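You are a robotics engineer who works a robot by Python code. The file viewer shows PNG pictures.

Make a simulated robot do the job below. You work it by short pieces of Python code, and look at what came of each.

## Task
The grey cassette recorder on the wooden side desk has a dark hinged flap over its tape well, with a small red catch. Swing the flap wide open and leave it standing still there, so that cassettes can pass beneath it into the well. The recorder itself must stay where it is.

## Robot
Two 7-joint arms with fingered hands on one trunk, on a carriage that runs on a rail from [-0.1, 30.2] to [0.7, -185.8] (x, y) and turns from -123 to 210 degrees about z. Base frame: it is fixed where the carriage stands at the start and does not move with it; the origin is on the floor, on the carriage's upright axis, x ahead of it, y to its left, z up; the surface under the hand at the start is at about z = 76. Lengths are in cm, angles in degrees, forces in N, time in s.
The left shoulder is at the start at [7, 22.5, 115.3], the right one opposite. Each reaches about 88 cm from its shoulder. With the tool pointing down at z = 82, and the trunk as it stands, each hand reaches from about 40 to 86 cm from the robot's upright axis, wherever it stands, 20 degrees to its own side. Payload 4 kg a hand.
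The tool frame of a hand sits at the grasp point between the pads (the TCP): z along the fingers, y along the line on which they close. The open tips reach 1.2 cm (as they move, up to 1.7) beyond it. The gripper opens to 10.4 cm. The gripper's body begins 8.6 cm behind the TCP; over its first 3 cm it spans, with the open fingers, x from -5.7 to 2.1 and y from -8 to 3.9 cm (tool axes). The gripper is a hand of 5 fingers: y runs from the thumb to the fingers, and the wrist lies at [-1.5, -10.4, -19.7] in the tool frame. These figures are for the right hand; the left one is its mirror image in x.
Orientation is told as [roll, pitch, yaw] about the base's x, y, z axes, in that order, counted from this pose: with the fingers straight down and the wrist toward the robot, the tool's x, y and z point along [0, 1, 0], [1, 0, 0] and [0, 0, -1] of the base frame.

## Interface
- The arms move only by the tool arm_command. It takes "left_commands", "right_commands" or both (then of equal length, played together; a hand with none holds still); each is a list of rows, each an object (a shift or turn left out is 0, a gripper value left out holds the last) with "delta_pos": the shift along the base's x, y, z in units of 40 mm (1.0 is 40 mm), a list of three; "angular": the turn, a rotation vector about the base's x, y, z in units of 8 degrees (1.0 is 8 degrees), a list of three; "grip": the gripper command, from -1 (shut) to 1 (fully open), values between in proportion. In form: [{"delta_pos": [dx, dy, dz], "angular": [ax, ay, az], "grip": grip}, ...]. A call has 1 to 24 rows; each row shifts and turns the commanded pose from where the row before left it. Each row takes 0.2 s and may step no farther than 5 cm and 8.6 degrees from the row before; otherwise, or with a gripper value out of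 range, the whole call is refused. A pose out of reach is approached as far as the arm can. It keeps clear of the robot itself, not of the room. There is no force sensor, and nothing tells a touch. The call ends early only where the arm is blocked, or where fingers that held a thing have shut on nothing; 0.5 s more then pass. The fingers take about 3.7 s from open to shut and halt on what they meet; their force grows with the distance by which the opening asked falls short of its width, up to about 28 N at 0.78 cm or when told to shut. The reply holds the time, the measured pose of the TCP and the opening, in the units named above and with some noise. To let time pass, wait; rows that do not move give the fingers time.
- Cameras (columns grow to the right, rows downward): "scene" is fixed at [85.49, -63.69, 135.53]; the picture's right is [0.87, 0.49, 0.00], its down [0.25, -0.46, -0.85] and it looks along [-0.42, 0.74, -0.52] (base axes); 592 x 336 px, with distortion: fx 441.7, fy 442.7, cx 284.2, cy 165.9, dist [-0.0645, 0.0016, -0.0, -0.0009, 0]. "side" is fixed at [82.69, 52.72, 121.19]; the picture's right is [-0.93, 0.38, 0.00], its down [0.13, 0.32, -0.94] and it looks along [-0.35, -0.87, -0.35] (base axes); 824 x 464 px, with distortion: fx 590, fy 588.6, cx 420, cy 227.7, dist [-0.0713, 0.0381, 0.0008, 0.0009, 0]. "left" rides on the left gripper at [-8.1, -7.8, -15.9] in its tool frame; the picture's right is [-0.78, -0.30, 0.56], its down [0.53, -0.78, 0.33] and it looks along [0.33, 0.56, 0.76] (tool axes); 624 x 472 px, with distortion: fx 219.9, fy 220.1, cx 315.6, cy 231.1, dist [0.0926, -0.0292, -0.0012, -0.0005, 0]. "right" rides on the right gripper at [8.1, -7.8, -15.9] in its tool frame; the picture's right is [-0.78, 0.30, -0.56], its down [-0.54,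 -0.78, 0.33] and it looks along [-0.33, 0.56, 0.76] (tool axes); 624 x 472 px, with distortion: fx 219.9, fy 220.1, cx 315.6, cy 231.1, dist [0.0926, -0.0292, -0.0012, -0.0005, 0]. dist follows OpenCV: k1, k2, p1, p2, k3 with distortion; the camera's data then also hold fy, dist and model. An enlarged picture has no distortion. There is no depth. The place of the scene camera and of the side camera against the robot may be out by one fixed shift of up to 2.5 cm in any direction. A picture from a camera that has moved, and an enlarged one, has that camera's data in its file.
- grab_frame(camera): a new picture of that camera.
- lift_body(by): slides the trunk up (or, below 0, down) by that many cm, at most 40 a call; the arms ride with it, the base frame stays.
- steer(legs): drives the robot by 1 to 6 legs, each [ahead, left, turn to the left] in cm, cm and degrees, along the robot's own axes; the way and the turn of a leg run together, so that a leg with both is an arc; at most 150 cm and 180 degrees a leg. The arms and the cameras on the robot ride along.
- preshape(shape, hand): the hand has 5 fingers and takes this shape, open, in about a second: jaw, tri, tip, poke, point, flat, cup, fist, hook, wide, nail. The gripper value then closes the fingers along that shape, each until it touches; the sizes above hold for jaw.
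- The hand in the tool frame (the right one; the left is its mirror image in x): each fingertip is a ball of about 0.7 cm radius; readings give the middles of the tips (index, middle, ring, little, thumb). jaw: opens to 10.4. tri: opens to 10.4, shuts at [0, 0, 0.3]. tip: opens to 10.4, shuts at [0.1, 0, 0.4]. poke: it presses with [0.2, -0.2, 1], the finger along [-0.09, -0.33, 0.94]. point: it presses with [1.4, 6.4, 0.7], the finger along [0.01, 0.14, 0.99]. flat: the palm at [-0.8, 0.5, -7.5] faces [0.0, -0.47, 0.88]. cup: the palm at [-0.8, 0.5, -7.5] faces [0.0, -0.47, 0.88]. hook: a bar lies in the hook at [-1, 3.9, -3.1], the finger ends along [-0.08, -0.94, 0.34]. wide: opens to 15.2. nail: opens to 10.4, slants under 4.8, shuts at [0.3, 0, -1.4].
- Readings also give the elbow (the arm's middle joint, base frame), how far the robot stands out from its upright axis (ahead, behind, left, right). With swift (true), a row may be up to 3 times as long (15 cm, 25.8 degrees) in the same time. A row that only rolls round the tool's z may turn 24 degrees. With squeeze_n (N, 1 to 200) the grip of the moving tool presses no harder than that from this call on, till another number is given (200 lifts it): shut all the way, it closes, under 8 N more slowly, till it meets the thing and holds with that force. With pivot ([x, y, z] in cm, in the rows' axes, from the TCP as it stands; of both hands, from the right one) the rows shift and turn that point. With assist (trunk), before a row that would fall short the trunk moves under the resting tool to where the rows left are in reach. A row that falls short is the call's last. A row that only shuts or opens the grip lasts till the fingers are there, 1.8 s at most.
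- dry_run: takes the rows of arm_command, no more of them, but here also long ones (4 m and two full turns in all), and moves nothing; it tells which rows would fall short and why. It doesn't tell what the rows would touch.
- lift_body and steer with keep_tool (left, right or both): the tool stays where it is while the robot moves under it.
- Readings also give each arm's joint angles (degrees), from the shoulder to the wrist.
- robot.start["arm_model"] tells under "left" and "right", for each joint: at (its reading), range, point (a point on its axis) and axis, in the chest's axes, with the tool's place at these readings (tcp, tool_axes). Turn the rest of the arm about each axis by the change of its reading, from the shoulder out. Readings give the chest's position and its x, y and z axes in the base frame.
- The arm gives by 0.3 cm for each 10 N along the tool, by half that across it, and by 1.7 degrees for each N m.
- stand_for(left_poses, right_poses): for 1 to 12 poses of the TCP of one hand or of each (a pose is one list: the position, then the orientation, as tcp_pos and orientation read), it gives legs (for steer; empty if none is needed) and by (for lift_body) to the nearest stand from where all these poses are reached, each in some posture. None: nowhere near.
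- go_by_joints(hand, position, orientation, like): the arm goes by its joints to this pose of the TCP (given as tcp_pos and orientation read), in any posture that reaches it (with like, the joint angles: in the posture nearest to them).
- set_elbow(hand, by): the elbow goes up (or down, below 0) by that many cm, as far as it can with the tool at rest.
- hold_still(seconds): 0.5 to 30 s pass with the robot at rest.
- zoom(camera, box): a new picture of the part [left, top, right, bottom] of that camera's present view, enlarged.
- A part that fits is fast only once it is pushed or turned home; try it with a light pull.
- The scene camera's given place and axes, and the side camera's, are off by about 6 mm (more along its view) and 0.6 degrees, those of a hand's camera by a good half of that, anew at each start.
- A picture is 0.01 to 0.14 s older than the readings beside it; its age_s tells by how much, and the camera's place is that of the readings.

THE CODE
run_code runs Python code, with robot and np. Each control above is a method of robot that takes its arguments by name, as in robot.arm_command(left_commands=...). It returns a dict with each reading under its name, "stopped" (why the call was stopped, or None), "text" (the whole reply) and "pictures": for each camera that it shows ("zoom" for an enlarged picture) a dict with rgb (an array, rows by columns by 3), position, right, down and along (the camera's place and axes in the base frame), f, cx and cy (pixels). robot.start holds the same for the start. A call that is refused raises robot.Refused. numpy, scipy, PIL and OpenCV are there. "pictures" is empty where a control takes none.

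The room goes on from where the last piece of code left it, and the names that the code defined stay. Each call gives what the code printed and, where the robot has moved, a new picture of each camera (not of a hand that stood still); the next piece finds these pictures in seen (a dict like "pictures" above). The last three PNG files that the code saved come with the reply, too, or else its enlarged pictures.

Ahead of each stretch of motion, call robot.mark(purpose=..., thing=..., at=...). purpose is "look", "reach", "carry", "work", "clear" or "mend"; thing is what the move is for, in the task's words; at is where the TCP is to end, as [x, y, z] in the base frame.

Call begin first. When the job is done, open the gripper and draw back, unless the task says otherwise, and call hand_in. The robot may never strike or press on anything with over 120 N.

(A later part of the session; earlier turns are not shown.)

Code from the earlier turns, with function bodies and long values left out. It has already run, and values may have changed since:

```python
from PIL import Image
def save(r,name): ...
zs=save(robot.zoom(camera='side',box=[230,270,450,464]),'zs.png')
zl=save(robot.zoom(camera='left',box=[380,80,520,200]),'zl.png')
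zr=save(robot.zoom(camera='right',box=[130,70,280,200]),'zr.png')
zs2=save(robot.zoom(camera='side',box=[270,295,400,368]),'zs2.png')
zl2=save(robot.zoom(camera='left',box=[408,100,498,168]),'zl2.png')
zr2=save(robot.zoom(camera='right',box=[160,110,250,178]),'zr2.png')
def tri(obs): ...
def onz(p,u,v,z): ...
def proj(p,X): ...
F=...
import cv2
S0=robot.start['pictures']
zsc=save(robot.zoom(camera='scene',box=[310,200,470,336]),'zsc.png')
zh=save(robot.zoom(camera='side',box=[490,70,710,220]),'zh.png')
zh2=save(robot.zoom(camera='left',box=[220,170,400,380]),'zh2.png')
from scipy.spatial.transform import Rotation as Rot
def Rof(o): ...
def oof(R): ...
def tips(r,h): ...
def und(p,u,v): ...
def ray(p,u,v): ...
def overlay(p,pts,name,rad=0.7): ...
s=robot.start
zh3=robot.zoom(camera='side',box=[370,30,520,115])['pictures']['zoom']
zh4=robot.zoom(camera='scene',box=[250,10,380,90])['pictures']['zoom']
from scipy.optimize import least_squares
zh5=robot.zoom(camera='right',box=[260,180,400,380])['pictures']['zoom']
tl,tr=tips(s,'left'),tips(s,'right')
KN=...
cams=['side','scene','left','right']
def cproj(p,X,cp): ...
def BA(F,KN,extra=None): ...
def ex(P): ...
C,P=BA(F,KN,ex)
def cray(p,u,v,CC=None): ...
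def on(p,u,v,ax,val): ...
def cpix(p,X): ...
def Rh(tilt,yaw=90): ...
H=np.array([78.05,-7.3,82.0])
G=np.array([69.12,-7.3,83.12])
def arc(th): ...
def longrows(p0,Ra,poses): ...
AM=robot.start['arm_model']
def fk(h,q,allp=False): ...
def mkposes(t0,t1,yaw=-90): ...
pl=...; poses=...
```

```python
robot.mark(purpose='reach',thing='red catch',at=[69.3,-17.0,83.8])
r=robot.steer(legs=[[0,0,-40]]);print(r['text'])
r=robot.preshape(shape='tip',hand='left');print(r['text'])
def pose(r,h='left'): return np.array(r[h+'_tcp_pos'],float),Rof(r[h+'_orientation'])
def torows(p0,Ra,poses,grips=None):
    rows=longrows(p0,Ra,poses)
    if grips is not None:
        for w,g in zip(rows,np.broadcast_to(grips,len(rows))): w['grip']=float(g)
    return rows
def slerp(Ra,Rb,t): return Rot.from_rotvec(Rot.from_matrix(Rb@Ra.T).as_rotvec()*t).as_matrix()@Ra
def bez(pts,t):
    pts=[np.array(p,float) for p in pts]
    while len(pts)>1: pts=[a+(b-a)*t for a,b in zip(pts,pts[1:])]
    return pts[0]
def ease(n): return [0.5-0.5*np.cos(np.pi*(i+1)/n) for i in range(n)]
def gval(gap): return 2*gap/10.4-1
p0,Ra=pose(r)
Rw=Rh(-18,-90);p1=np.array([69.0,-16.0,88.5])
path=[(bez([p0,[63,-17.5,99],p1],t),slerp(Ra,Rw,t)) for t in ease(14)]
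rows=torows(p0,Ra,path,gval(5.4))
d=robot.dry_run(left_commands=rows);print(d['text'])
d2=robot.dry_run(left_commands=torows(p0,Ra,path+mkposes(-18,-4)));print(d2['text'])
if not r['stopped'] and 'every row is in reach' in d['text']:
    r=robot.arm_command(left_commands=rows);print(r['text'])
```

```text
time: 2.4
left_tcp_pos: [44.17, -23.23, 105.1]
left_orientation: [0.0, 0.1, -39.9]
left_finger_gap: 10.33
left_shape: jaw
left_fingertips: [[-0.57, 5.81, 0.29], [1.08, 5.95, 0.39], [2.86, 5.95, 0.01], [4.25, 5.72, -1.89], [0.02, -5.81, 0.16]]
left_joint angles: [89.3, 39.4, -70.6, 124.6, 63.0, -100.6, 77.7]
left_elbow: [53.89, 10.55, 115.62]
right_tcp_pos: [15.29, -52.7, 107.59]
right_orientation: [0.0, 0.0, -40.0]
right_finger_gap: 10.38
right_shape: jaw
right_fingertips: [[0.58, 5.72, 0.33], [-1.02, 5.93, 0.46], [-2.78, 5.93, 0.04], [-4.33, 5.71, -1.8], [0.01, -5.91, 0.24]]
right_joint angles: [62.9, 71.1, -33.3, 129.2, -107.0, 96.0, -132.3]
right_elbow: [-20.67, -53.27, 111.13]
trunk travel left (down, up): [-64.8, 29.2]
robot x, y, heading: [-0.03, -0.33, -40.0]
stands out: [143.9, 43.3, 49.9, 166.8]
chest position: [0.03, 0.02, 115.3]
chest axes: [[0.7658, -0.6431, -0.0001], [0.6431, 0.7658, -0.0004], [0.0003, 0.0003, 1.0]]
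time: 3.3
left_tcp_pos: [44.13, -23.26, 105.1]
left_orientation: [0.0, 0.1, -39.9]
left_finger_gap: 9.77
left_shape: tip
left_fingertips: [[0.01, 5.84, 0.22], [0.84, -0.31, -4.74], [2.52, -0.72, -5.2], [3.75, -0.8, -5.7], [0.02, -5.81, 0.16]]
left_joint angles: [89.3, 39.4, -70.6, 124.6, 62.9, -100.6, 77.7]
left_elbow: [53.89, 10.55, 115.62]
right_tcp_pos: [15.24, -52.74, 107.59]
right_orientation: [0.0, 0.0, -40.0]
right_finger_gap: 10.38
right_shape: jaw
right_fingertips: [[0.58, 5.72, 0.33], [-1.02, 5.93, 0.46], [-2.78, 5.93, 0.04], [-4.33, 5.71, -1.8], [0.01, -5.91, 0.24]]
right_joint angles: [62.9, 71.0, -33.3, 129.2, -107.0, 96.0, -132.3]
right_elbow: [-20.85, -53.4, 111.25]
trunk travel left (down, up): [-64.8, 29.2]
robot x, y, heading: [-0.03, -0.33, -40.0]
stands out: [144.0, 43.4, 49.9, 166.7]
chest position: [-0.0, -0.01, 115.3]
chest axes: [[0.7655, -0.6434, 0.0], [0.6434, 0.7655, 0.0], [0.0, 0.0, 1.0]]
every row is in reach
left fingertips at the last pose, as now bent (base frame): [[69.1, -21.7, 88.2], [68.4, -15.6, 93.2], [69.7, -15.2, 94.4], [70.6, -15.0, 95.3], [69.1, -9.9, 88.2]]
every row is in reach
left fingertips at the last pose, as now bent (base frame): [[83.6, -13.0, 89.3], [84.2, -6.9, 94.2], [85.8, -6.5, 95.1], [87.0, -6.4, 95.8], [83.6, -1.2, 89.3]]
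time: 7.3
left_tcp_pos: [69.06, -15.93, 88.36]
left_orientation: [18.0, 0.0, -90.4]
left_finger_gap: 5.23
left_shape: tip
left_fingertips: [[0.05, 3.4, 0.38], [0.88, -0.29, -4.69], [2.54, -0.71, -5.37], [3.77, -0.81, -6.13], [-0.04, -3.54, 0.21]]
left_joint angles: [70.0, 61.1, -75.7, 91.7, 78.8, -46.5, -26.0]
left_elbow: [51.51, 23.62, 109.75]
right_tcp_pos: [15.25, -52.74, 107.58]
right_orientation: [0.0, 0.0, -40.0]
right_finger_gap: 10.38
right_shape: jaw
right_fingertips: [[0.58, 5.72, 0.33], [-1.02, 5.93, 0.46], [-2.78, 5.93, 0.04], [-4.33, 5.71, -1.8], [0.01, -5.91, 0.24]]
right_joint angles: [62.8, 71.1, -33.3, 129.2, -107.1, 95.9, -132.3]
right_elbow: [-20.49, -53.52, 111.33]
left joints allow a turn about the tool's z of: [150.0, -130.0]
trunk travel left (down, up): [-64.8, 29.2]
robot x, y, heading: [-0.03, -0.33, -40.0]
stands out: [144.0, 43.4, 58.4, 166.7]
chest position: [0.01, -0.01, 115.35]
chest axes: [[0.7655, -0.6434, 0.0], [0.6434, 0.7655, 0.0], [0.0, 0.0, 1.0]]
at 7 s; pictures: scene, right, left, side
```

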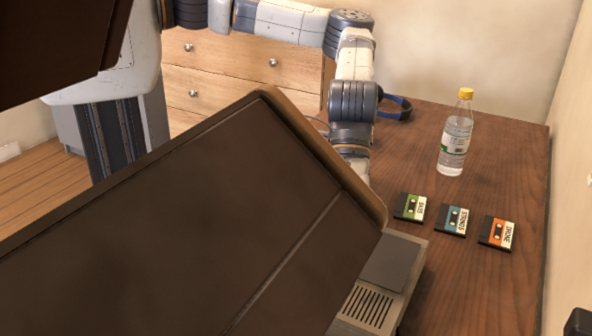

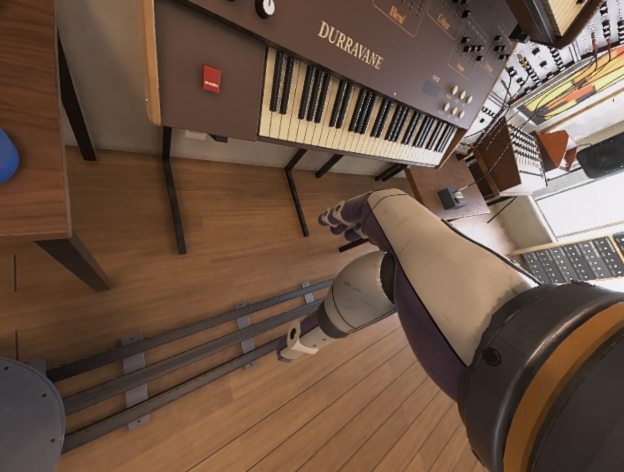

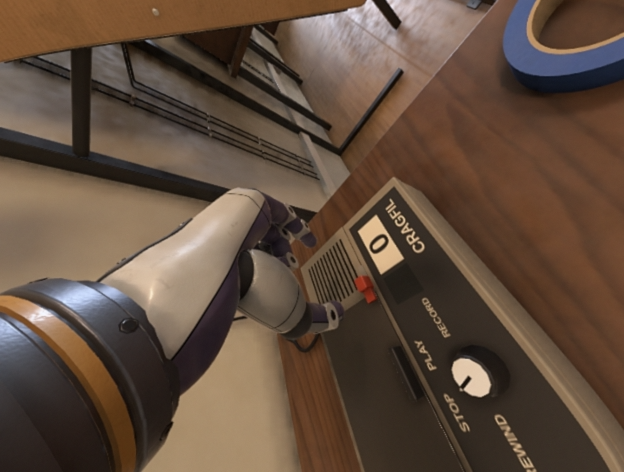

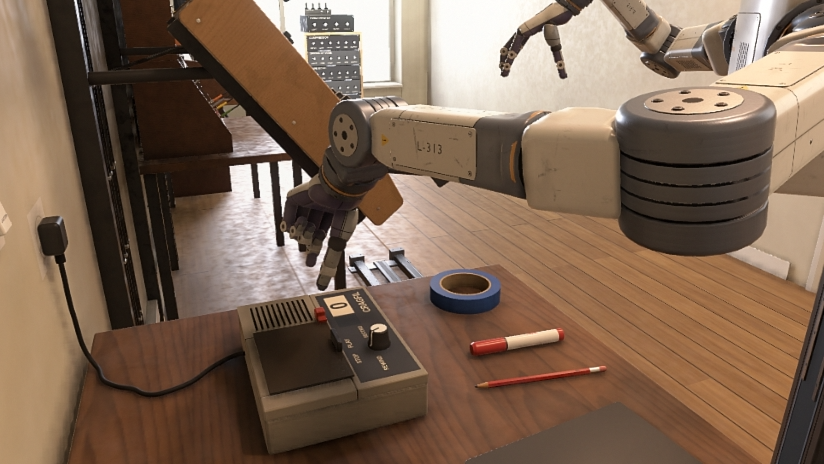

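```python
def Z(cam,box,name=None):
    q=robot.zoom(camera=cam,box=box);p=q['pictures']['zoom'];p['cam']=cam;p['r']=q
    if name: Image.fromarray(p['rgb']).save(name)
    return p
r1=r
a1=Z('left',[290,205,420,335],'a.png');a2=Z('left',[370,320,520,440],'b.png');a3=Z('side',[260,260,400,360],'c.png')
print(a1['r']['text'])
for p in (a1,a2,a3):
    print(p['position'],p['along'],p['f'])
    print({k:cpix(p,P[k]).round().tolist() for k in P})
    print([cpix(p,X).round().tolist() for X in tips(r,'left')[[0,4]]])
print(tips(r,'left'))
```

```text
3.68 times; it has an f, cx and cy of its own
[ 56.64  -8.02 100.92] [ 0.5504 -0.5585 -0.6207] 809.8
{'flap far-right': [185.0, 443.0], 'flap far-left': [351.0, 984.0], 'flap near-left': [703.0, 978.0], 'disp far-left': [404.0, 248.0], 'disp near-left': [486.0, 190.0], 'disp far-right': [321.0, 92.0], 'disp near-right': [387.0, 31.0], 'knob top': [705.0, 601.0], 'catch top': [328.0, 283.0], 'tongue tip far': [357.0, 353.0], 'tongue tip near': [383.0, 338.0], 'tab top right': [431.0, 517.0], 'tab top left': [510.0, 688.0], 'body far-right': [111.0, 229.0], 'body far-left': [380.0, 1103.0]}
[[145.0, 127.0], [234.0, 382.0]]
[ 56.64  -8.02 100.92] [ 0.5504 -0.5585 -0.6207] 910.6
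{'flap far-right': [-178.0, 43.0], 'flap far-left': [8.0, 650.0], 'flap near-left': [404.0, 644.0], 'disp far-left': [67.0, -176.0], 'disp near-left': [160.0, -242.0], 'disp far-right': [-26.0, -352.0], 'disp near-right': [48.0, -421.0], 'knob top': [406.0, 220.0], 'catch top': [-18.0, -138.0], 'tongue tip far': [14.0, -59.0], 'tongue tip near': [44.0, -76.0], 'tab top right': [98.0, 126.0], 'tab top left': [187.0, 318.0], 'body far-right': [-262.0, -198.0], 'body far-left': [40.0, 785.0]}
[[-223.0, -313.0], [-124.0, -27.0]]
[ 82.69  52.72 121.19] [-0.352  -0.8694 -0.3469] 2679.4
{'flap far-right': [57.0, 340.0], 'flap far-left': [130.0, 615.0], 'flap near-left': [522.0, 526.0], 'disp far-left': [429.0, 258.0], 'disp near-left': [525.0, 240.0], 'disp far-right': [383.0, 176.0], 'disp near-right': [474.0, 160.0], 'knob top': [634.0, 311.0], 'catch top': [367.0, 226.0], 'tongue tip far': [364.0, 279.0], 'tongue tip near': [398.0, 273.0], 'tab top right': [425.0, 314.0], 'tab top left': [459.0, 375.0], 'body far-right': [-15.0, 216.0], 'body far-left': [108.0, 702.0]}
[[326.0, 12.0], [385.0, 105.0]]
[[ 69.20123898 -19.33106891  88.01404937]
 [ 68.44967952 -15.63573202  93.09239002]
 [ 69.82120056 -15.22529697  94.25207666]
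 [ 70.7568225  -15.13182651  95.35497051]
 [ 69.11156432 -12.39027372  88.14791745]]
at 7 s; pictures: a.png, b.png, c.png
```

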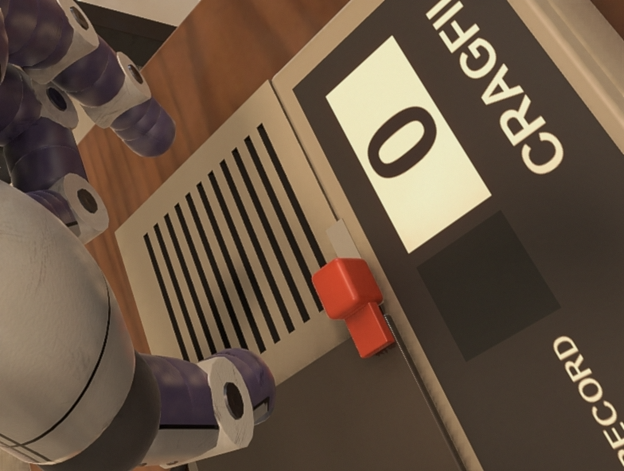

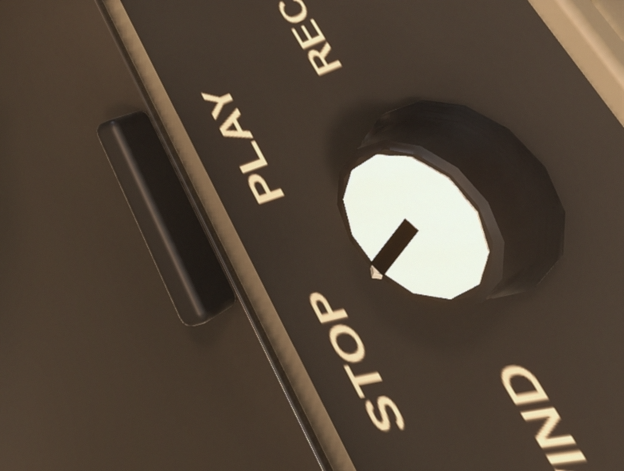

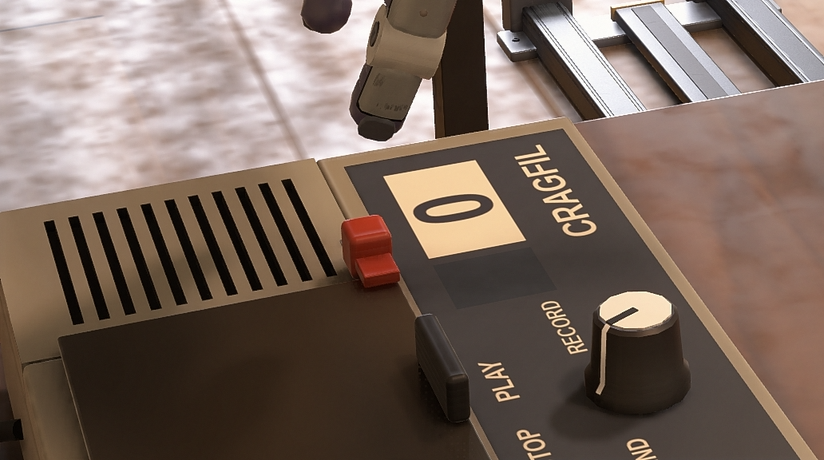

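```python
F['disp far-left']+=[(a1,409,253),(a3,430,259)];F['disp near-left']+=[(a1,491,196),(a3,526,240)]
F['disp far-right']+=[(a1,326,97),(a3,384,176)];F['disp near-right']+=[(a1,392,36),(a3,475,160)]
F['knob top']+=[(a2,415,227)];F['catch top']+=[(a1,335,288)]
F['tongue tip far']+=[(a1,362,357)];F['tongue tip near']+=[(a1,390,342)]
F['tab top right']+=[(a2,106,131)];F['tab top left']+=[(a2,193,317)];F['body far-right']+=[(a1,115,232)]
t1=tips(r,'left')
KN+=[(a1,149,129,t1[0]),(a1,243,383,t1[4]),(a3,326,9,t1[0]),(a3,379,109,t1[4])]
C,P=BA(F,KN,ex)
print('tab base',on(a2,147,113,2,P['flap far-left'][2]),on(a2,234,300,2,P['flap far-left'][2]))
print('tab end face',[on(zs2,u,v,1,-5.5) for u,v in((429,300),(459,297),(430,355),(459,352),(445,360),(445,291))])
print('catch face',[on(zs2,u,v,1,-14.3) for u,v in((298,110),(352,103),(326,101),(328,131))])
print('track',[on(a1,u,v,2,P['disp far-left'][2]) for u,v in((340,218),(324,231))])
```

```text
cost 12.000425434329662 175 max 2.117523643218615
side [-0.21  1.34  1.11] [ 0.17 -0.09  0.1 ]
scene [-0.2   1.25  0.43] [-0.13 -0.07  0.03]
left [-0.05 -0.06 -0.24] [ 0.2  -0.05 -0.16]
right [-0.01 -0.18 -0.02] [-0.09  0.04 -0.35]
flap far-right [ 78.04 -13.64  82.19] [0.13 0.11 0.13]
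flap far-left [78.05 -0.77 82.18] [0.13 0.11 0.12]
flap near-left [68.88 -0.76 82.19] [0.12 0.09 0.13]
disp far-left [ 67.57 -14.88  81.87] [0.08 0.08 0.11]
disp near-left [ 64.72 -14.89  81.87] [0.08 0.07 0.11]
disp far-right [ 67.6  -20.36  81.88] [0.08 0.1  0.11]
disp near-right [ 64.75 -20.38  81.87] [0.08 0.09 0.11]
knob top [64.25 -6.08 84.16] [0.09 0.06 0.13]
catch top [ 69.3  -14.77  83.3 ] [0.1  0.08 0.13]
tongue tip far [ 69.85 -13.01  82.67] [0.09 0.08 0.12]
tongue tip near [ 68.87 -12.98  82.66] [0.09 0.08 0.12]
tab top right [69.12 -8.83 83.65] [0.09 0.07 0.12]
tab top left [69.08 -5.62 83.63] [0.09 0.07 0.11]
body far-right [ 79.07 -22.43  81.78] [0.14 0.14 0.16]
body far-left [78.89  1.45 81.67] [0.14 0.12 0.15]
tab base [69.01 -8.9  82.18] [69.08 -5.55 82.18]
tab end face [array([69.4 , -5.5 , 83.65]), array([68.83, -5.5 , 83.59]), array([69.44, -5.5 , 82.49]), array([68.89, -5.5 , 82.42]), array([69.16, -5.5 , 82.32]), array([69.09, -5.5 , 83.77])]
catch face [array([ 69.88, -14.3 ,  83.22]), array([ 68.76, -14.3 ,  83.16]), array([ 69.29, -14.3 ,  83.31]), array([ 69.29, -14.3 ,  82.62])]
track [array([ 69.09, -16.92,  81.87]), array([ 69.8 , -16.91,  81.87])]
at 7 s; pictures: none, as the robot has not moved
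```

```python
th_t=np.array(r['left_fingertips'][4])
def show(r):
    print(r['stopped'],r['time'],r['left_tcp_pos'],r['left_orientation'],r['left_finger_gap'],np.array(r['left_fingertips'])[[0,4]].tolist(),r['left_joint angles']);print('tips',tips(r,'left')[[0,4]].round(2).tolist())
def meanpose(n=6):
    q=[robot.grab_frame(camera='scene') for i in range(n)]
    q=[a for a in q if 'left_tcp_pos' in a]
    if not q: return pose(r)
    return np.mean([a['left_tcp_pos'] for a in q],0),Rof(np.mean([a['left_orientation'] for a in q],0))
p0,Ra=meanpose();print(p0,oof(Ra))
p1=np.array([69.33,-12.95,83.45])-Rw@th_t
robot.mark(purpose='reach',thing='red catch',at=p1.round(2).tolist())
path=[(p0+(p1-p0)*t,slerp(Ra,Rw,t)) for t in ease(7)]
r=robot.arm_command(left_commands=torows(p0,Ra,path));show(r);print(p1)
b1=Z('left',[280,240,390,350],'a.png');b2=Z('side',[260,280,400,360],'b.png')
```

```text
[ 69.06 -15.93  88.36] [ 1.80000000e+01  1.27222187e-14 -9.04000000e+01]
None 8.9 [69.27, -16.54, 83.7] [18.0, 0.2, -89.7] 5.23 [[0.05, 3.4, 0.38], [-0.04, -3.54, 0.21]] [65.7, 58.6, -76.7, 88.4, 75.9, -41.6, -25.7]
tips [[69.45, -19.94, 83.34], [69.28, -13.0, 83.5]]
[ 69.30314869 -16.49        83.66208255]
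at 9 s; pictures: scene, left, side, a.png, b.png
```

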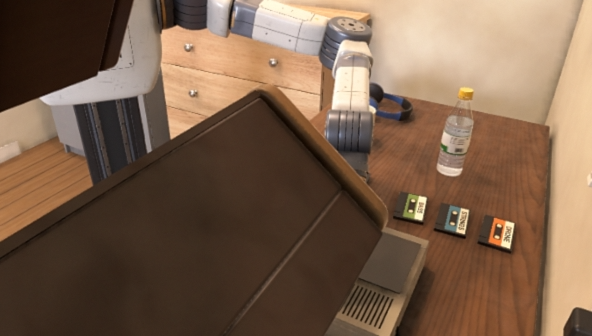

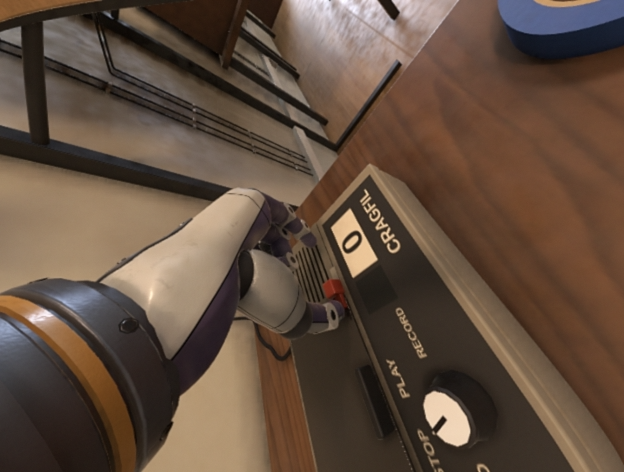

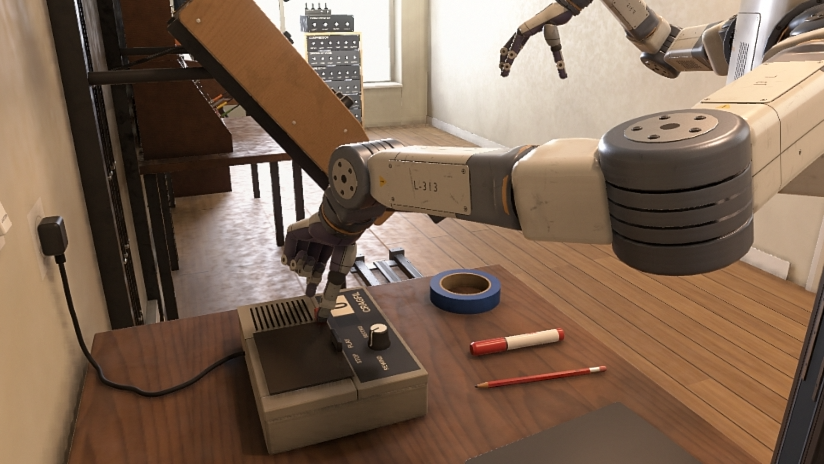

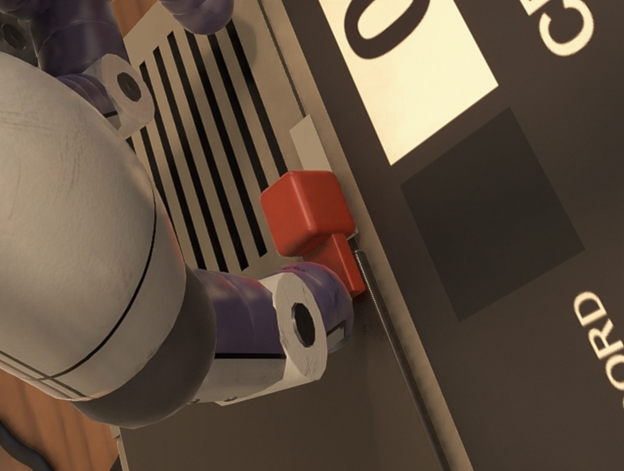

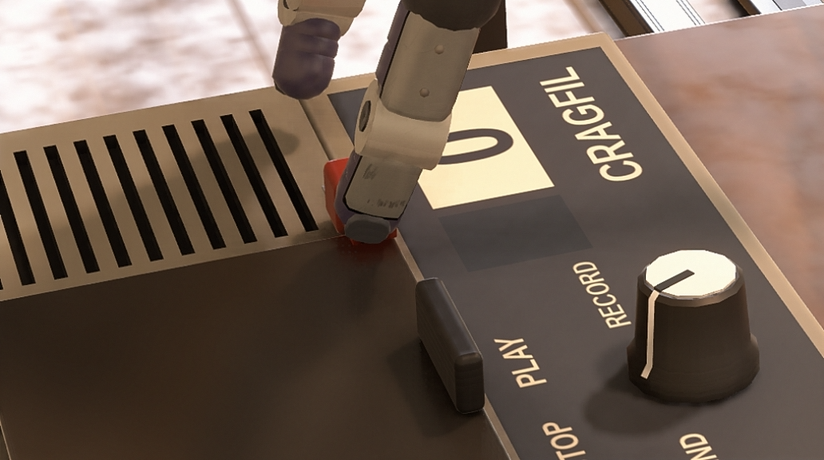

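```python
p0=p1.copy();p1=p0+np.array([0,-1.7,-0.1])
robot.mark(purpose='work',thing='red catch',at=p1.round(2).tolist())
path=[(p0+np.array([0,-1.7*t,-0.1*min(1,4*t)]),Rw) for t in ease(7)]
r=robot.arm_command(left_commands=torows(p0,Rw,path));show(r);print(p1)
b1=Z('left',[280,240,390,350],'a.png');b2=Z('side',[260,280,400,360],'b.png')
```

```text
None 10.8 [69.22, -18.12, 83.71] [17.9, 0.2, -89.6] 5.37 [[0.05, 3.4, 0.38], [-0.04, -3.54, 0.21]] [67.6, 56.4, -78.6, 87.0, 75.2, -41.6, -24.0]
tips [[69.41, -21.52, 83.35], [69.22, -14.58, 83.51]]
[ 69.30314869 -18.19        83.56208255]
at 11 s; pictures: scene, left, side, a.png, b.png
```

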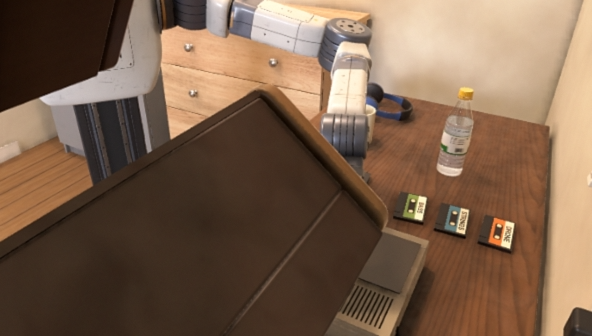

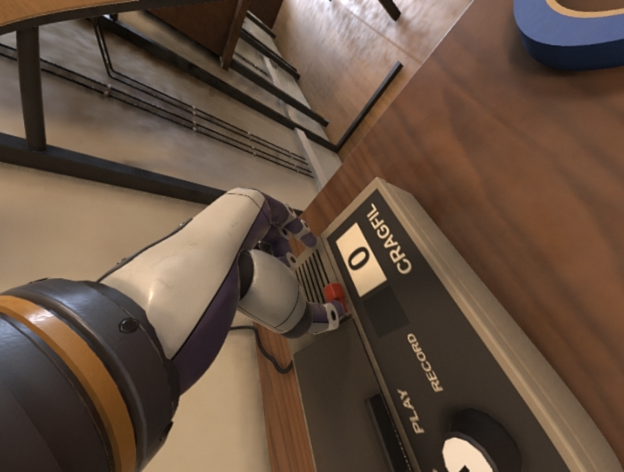

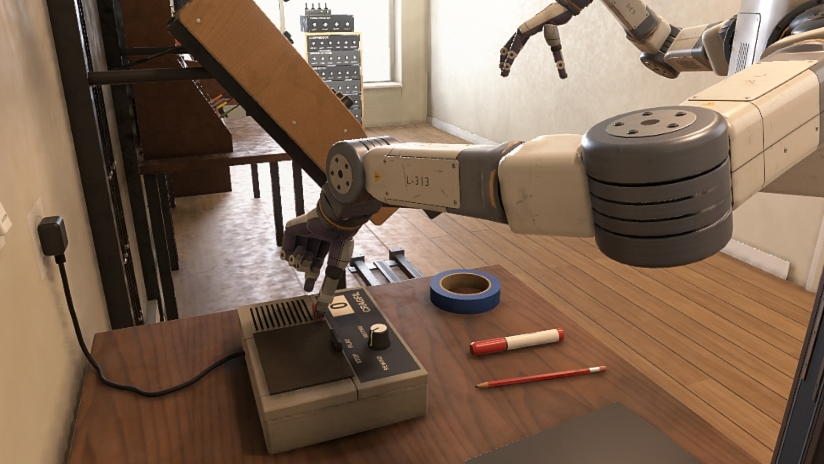

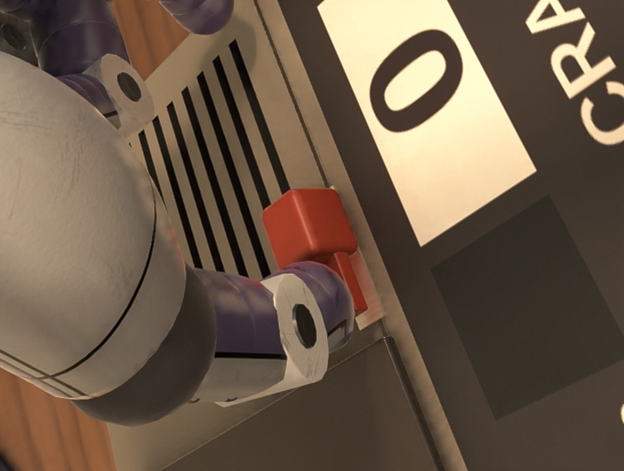

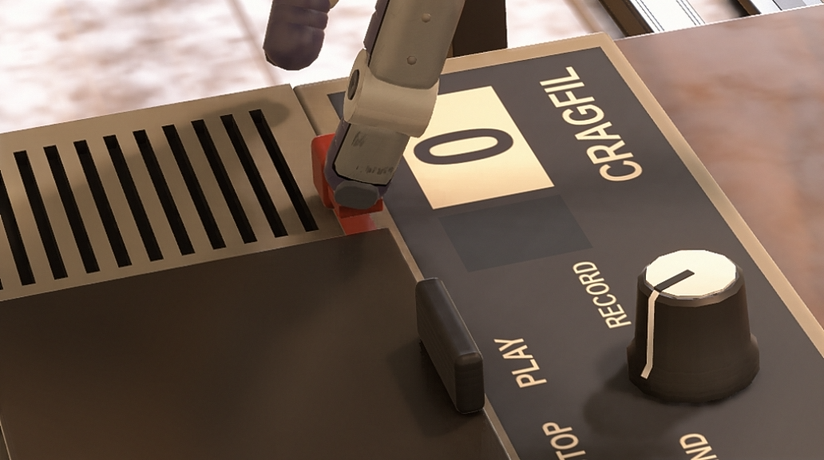

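```python
p0=p1+np.array([-0.05,0,0.08])
gp=np.array([0.0,-0.07,0.32])   # pinch point in tool frame
G=np.array([69.13,-7.22,83.17])
p1=G-Rw@gp
robot.mark(purpose='reach',thing='flap',at=p1.round(2).tolist())
ctrl=[p0,p0+[0,1.2,4.2],p1+[0,0,4.8],p1]
path=[(bez(ctrl,t),Rw) for t in ease(13)]
print(np.array([p for p,_ in path]).round(2))
r=robot.arm_command(left_commands=torows(p0,Rw,path));show(r);print(p1)
b1=Z('left',[270,200,400,340],'a.png');b2=Z('side',[260,290,400,370],'b.png')
```

```text
[[ 69.25 -18.13  83.82]
 [ 69.25 -17.9   84.33]
 [ 69.24 -17.37  85.04]
 [ 69.23 -16.41  85.82]
 [ 69.2  -14.98  86.48]
 [ 69.16 -13.22  86.87]
 [ 69.12 -11.37  86.9 ]
 [ 69.09  -9.71  86.54]
 [ 69.06  -8.46  85.87]
 [ 69.04  -7.71  85.04]
 [ 69.03  -7.38  84.25]
 [ 69.03  -7.3   83.68]
 [ 69.03  -7.29  83.47]]
None 13.8 [69.04, -7.33, 83.42] [17.9, 0.1, -89.7] 5.28 [[0.05, 3.4, 0.38], [-0.04, -3.37, 0.28]] [61.8, 72.5, -76.6, 95.9, 84.4, -37.0, -34.7]
tips [[69.22, -10.73, 83.07], [69.07, -3.96, 83.15]]
[69.03111456 -7.29       83.47433809]
at 14 s; pictures: scene, left, side, a.png, b.png
```

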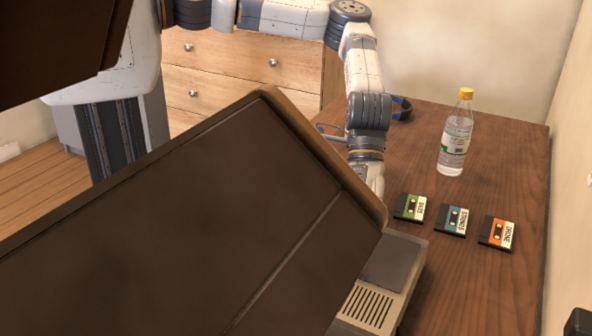

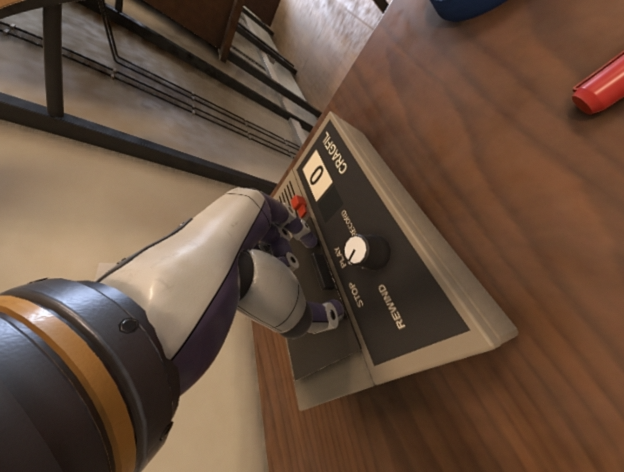

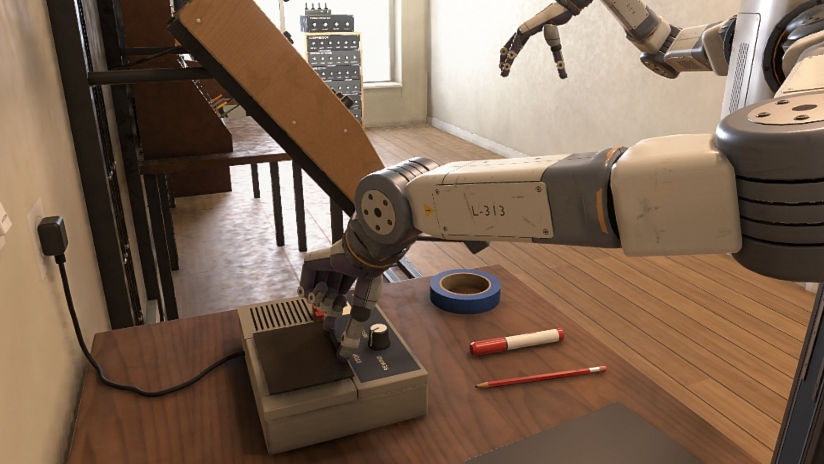

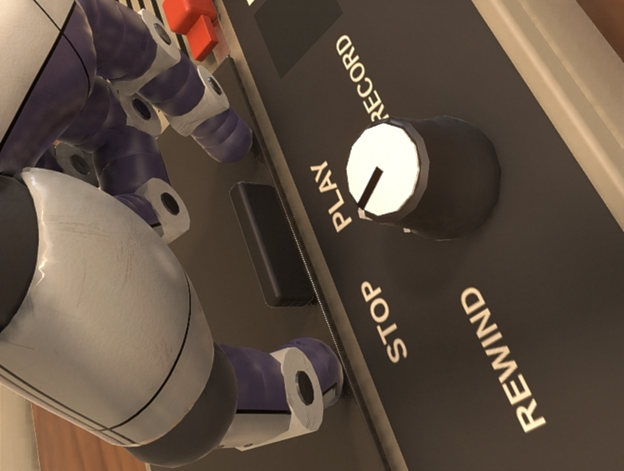

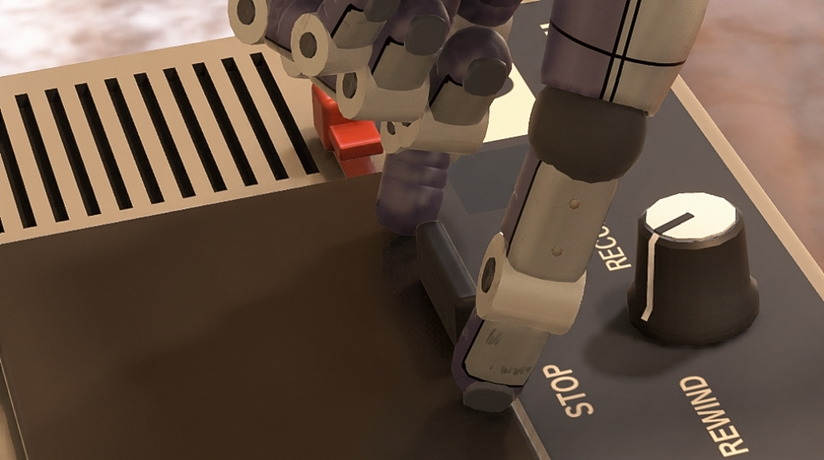

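```python
def ctri(obs):
    A=np.zeros((3,3));b=np.zeros(3);rs=[]
    for p,u,v in obs:
        o,d=cray(p,u,v);M=np.eye(3)-np.outer(d,d);A+=M;b+=M@o;rs.append((o,M))
    x=np.linalg.solve(A,b)
    return x.round(2),[round(float(np.linalg.norm(M@(x-o))),2) for o,M in rs]
print('index',ctri([(b1,228,138),(b2,410,203)]))
print('thumb',ctri([(b1,313,368),(b2,487,371)]))
print('knob',ctri([(b1,383,169),(b2,686,217)]),P['knob top'])
print('tab r',ctri([(b1,236,190),(b2,431,226)]),P['tab top right'])
def box(p,lo,hi,im,col=(0,255,255),T=lambda x:x):
    import itertools
    cs=list(itertools.product(*zip(lo,hi)))
    for a,b in itertools.combinations(cs,2):
        if sum(x!=y for x,y in zip(a,b))==1:
            cv2.line(im,tuple(int(round(c)) for c in cpix(p,T(np.array(a)))),tuple(int(round(c)) for c in cpix(p,T(np.array(b)))),col,1)
def gam(p): return (255*(p['rgb']/255.)**0.6).astype(np.uint8).copy()
for p,n in((b1,'a.png'),(b2,'b.png')):
    im=gam(p);box(p,[68.8,-9.0,82.2],[69.4,-5.45,83.75],im)
    for X in tips(r,'left')[[0,4]]:
        z=(X-p['position'])@p['along'];cv2.circle(im,tuple(int(round(c)) for c in cpix(p,X)),int(.7*p['f']/z),(0,255,0),1)
    Image.fromarray(im).save(n)
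```

```text
index (array([ 69.14, -10.53,  83.2 ]), [0.02, 0.02])
thumb (array([69.24, -3.82, 82.99]), [0.01, 0.01])
knob (array([64.3 , -6.09, 84.15]), [0.04, 0.04]) [64.25172587 -6.07747781 84.16456072]
tab r (array([69.12, -8.72, 83.6 ]), [0.01, 0.01]) [69.11968281 -8.82766854 83.64863376]
at 14 s; pictures: a.png, b.png
```

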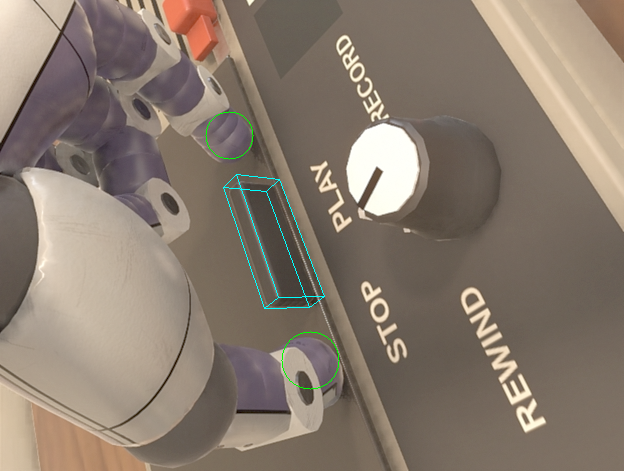

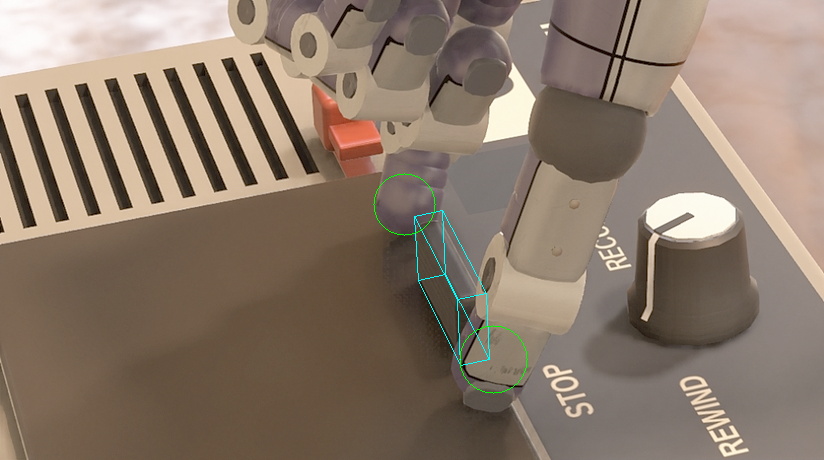

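```python
r=robot.arm_command(left_commands=[{'grip':-1}],squeeze_n=8);show(r)
b1=Z('left',[270,200,400,340],'a.png');b2=Z('side',[260,290,400,370],'b.png')
```

```text
None 15.7 [69.01, -7.33, 83.44] [17.9, 0.0, -89.7] 3.08 [[0.03, 2.2, 0.49], [0.01, -2.36, 0.26]] [61.8, 72.6, -76.6, 95.9, 84.5, -36.9, -34.7]
tips [[69.2, -9.53, 82.98], [69.09, -4.97, 83.2]]
at 16 s; pictures: scene, left, side, a.png, b.png
```

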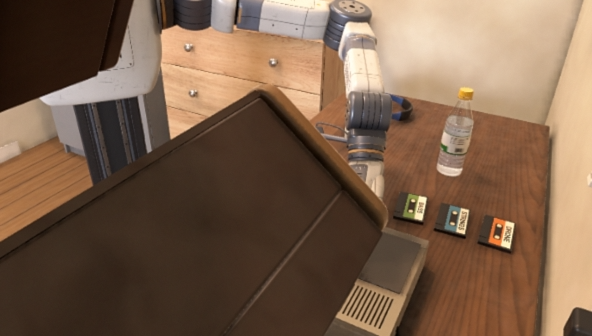

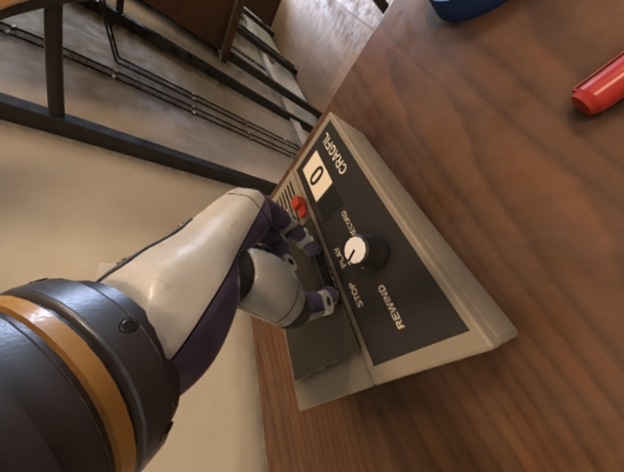

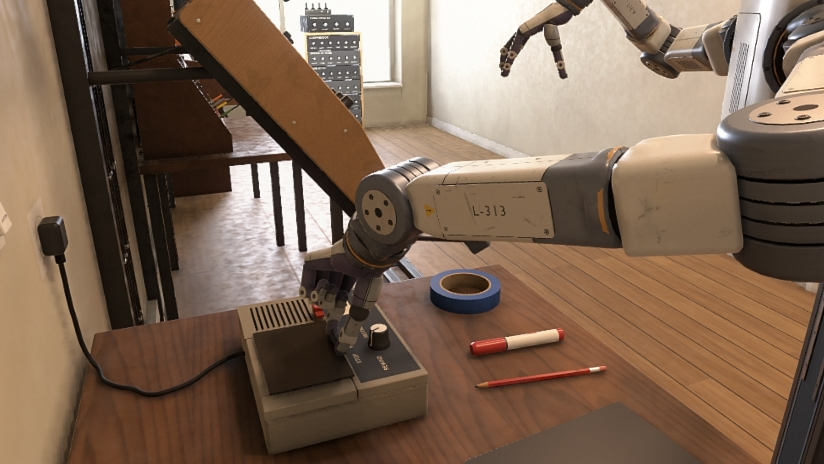

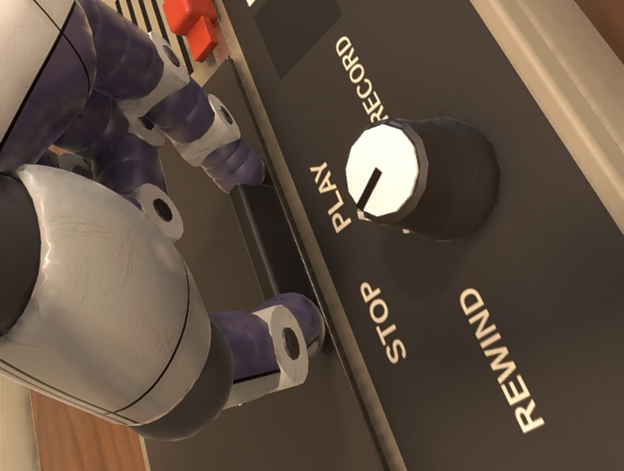

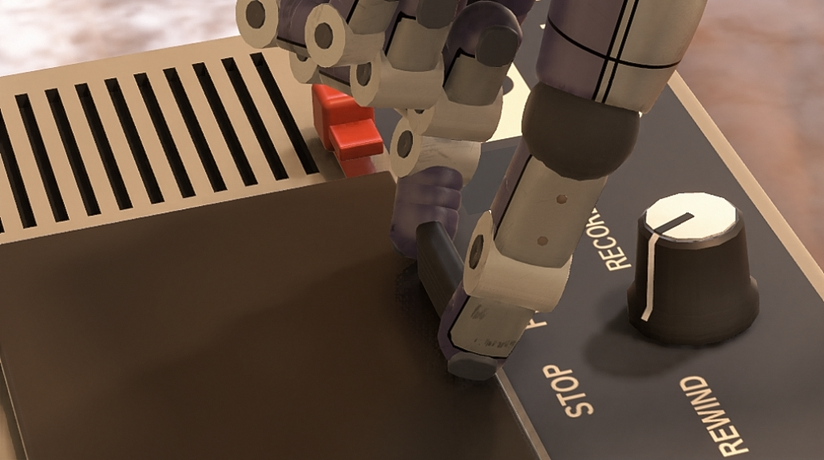

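```python
gp=np.array([0.02,-0.08,0.37]);pc=p1.copy();Rc_=Rw.copy()
G=pc+Rw@gp;H=np.array([78.0,G[1],82.05]);print(G)
def tiltf(th): return -18+20*min(th,100)/100
def ap(th):
    R=Rh(tiltf(th),-90);return arc(th)-R@gp,R
print(robot.dry_run(left_commands=torows(pc,Rc_,[ap(t) for t in range(10,121,10)]))['text'])
robot.mark(purpose='work',thing='flap',at=ap(100)[0].round(2).tolist())
path=[ap(45*t) for t in ease(11)]
r=robot.arm_command(left_commands=torows(pc,Rc_,path));show(r);pc,Rc_=path[-1];print(pc)
b1=Z('left',[250,200,420,400],'a.png');b2=Z('side',[220,260,440,420],'b.png');b3=Z('scene',[320,200,460,320],'c.png')
```

```text
[69.16447198 -7.21       83.12862751]
left hand would fall short: row 12 (row 12: the arm is stretched; short by 0.5 cm and 0.0 degrees; no clear posture reaches the last pose from here; it does with the tool turned by [0.0, -15.0, 0.0] degrees about the base axes; with assist the robot looks for a place from which the rows are in reach)
left fingertips at the last pose, as now bent (base frame): [[83.3, -9.5, 89.1], [84.4, -7.0, 94.7], [86.0, -6.6, 95.4], [87.1, -6.5, 96.0], [83.3, -5.0, 89.2]]
None 18.4 [72.35, -7.43, 89.44] [9.4, 0.0, -89.8] 3.21 [[-0.01, 2.26, 0.34], [0.01, -2.36, 0.26]] [69.9, 68.4, -73.2, 82.8, 101.3, -53.1, -45.8]
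tips [[72.4, -9.69, 89.1], [72.39, -5.07, 89.19]]
[72.43740853 -7.29       89.4226826 ]
at 18 s; pictures: scene, left, side, a.png, b.png, c.png
```

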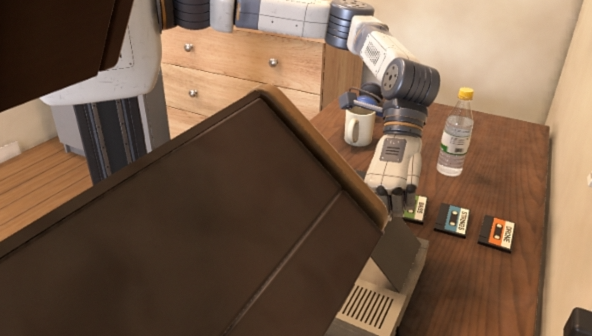

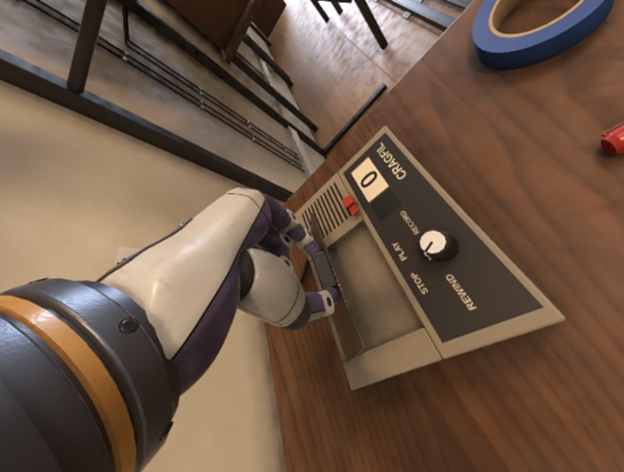

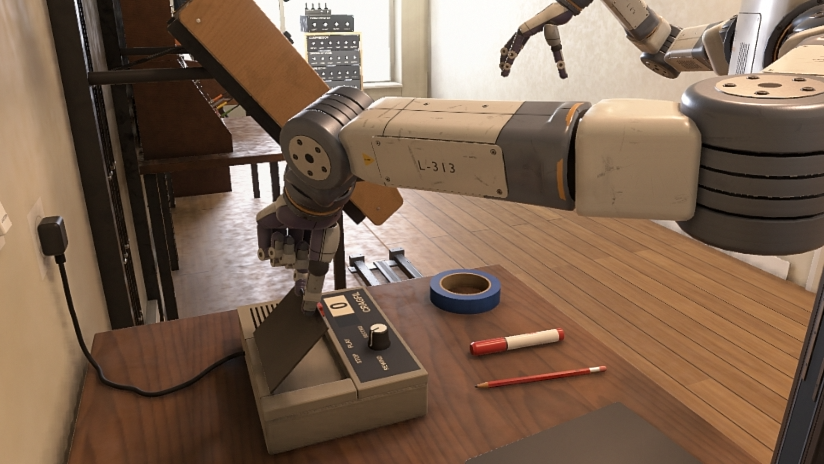

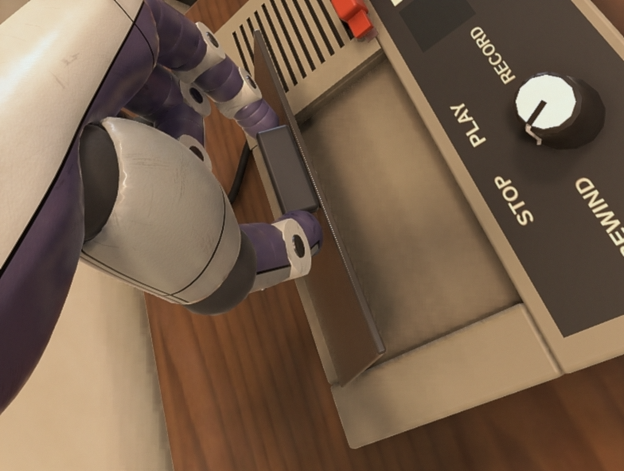

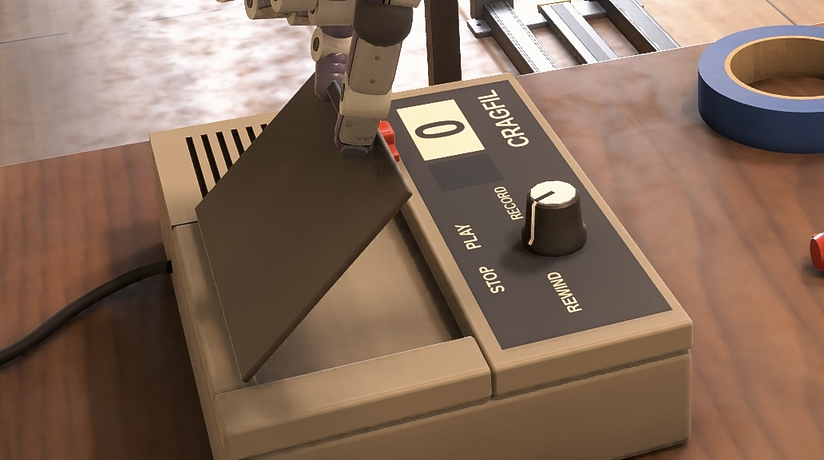

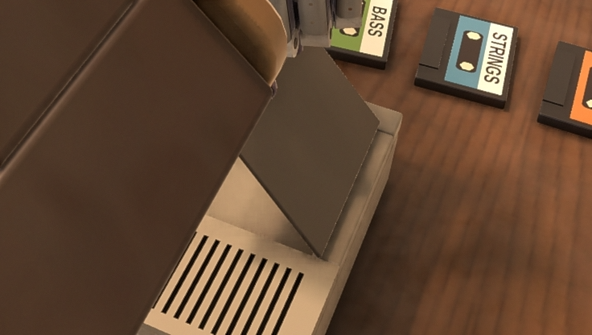

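```python
def fl(X,th): 
    X=np.array(X);h=np.array([H[0],X[1],H[2]]);return h+Rot.from_euler('y',th,degrees=True).apply(X-h)
a=on(b2,409,193,1,-0.77);b=on(b2,243,380,1,-0.77);print(a,b,np.degrees(np.arctan2(a[2]-b[2],b[0]-a[0])))
print(fl(P['flap near-left'],45),fl(P['flap far-left'],45))
print(on(zs,246,291,1,-0.77),on(zs,447,246,1,-0.77))
print(ctri([(b1,380,354),(b2,409,193)]))
print('disp',on(b2,423,161,2,81.87),on(b2,485,149,2,81.87),P['disp far-left'],P['disp near-left'])
def ov(th):
  for p,n in((b1,'a.png'),(b2,'b.png')):
    im=gam(p);box(p,[68.8,-8.85,82.2],[69.4,-5.6,83.7],im,T=lambda X:fl(X,th));box(p,[68.85,-13.65,81.9],[78.05,-0.77,82.2],im,T=lambda X:fl(X,th))
    for X in tips(r,'left')[[0,4]]:
        z=(X-p['position'])@p['along'];cv2.circle(im,tuple(int(round(c)) for c in cpix(p,X)),int(.7*p['f']/z),(0,255,0),1)
    Image.fromarray(im).save(n)
b1=Z('left',[280,225,370,325],'c.png');b2=Z('side',[250,270,380,345])
ov(45)
```

```text
[71.4  -0.77 88.59] [77.9  -0.77 82.23] 44.37627587340576
[71.65023841 -0.76265375 88.59289828] [78.1310749  -0.76919555 82.10791736]
[78.08 -0.77 82.19] [68.87 -0.77 82.17]
(array([71.45, -0.8 , 88.63]), [0.07, 0.07])
disp [ 67.66 -14.85  81.87] [ 64.7  -14.88  81.87] [ 67.57237082 -14.88410864  81.86898642] [ 64.72469593 -14.88945421  81.86818303]
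at 18 s; pictures: c.png, a.png, b.png
```

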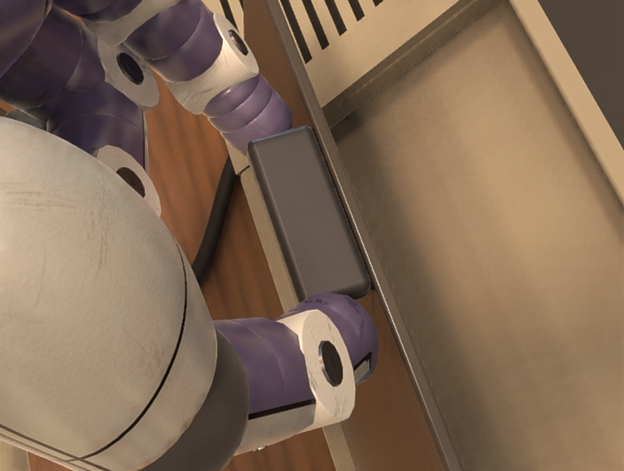

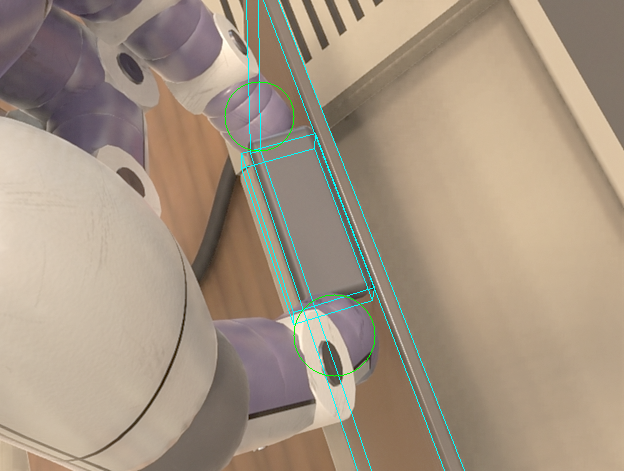

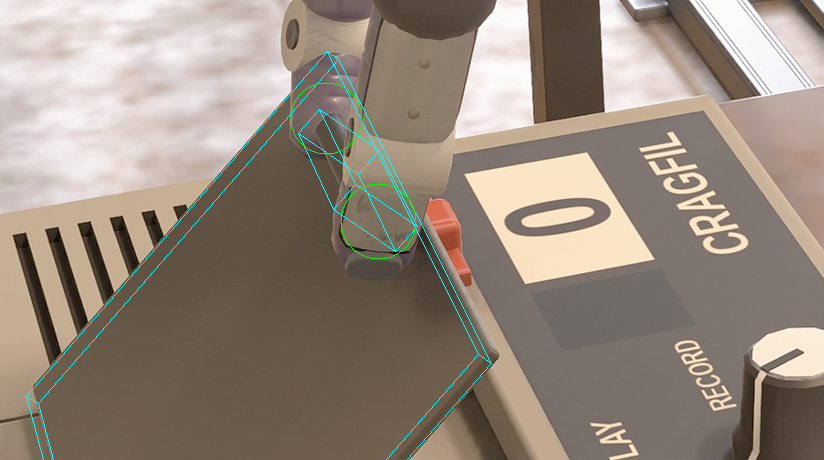

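```python
c1=Z('side',[240,322,370,400]);c2=Z('left',[320,320,400,400]);c3=Z('scene',[360,250,440,300])
H=np.array([78.03,G[1],82.25])
for p,n in((c1,'a.png'),(c2,'b.png'),(c3,'c.png')):
    im=gam(p);box(p,[68.85,-13.65,81.9],[78.05,-0.77,82.2],im,T=lambda X:fl(X,44.2));Image.fromarray(np.vstack([im,gam(p)])).save(n)
```

```text
at 18 s; pictures: a.png, b.png, c.png
```

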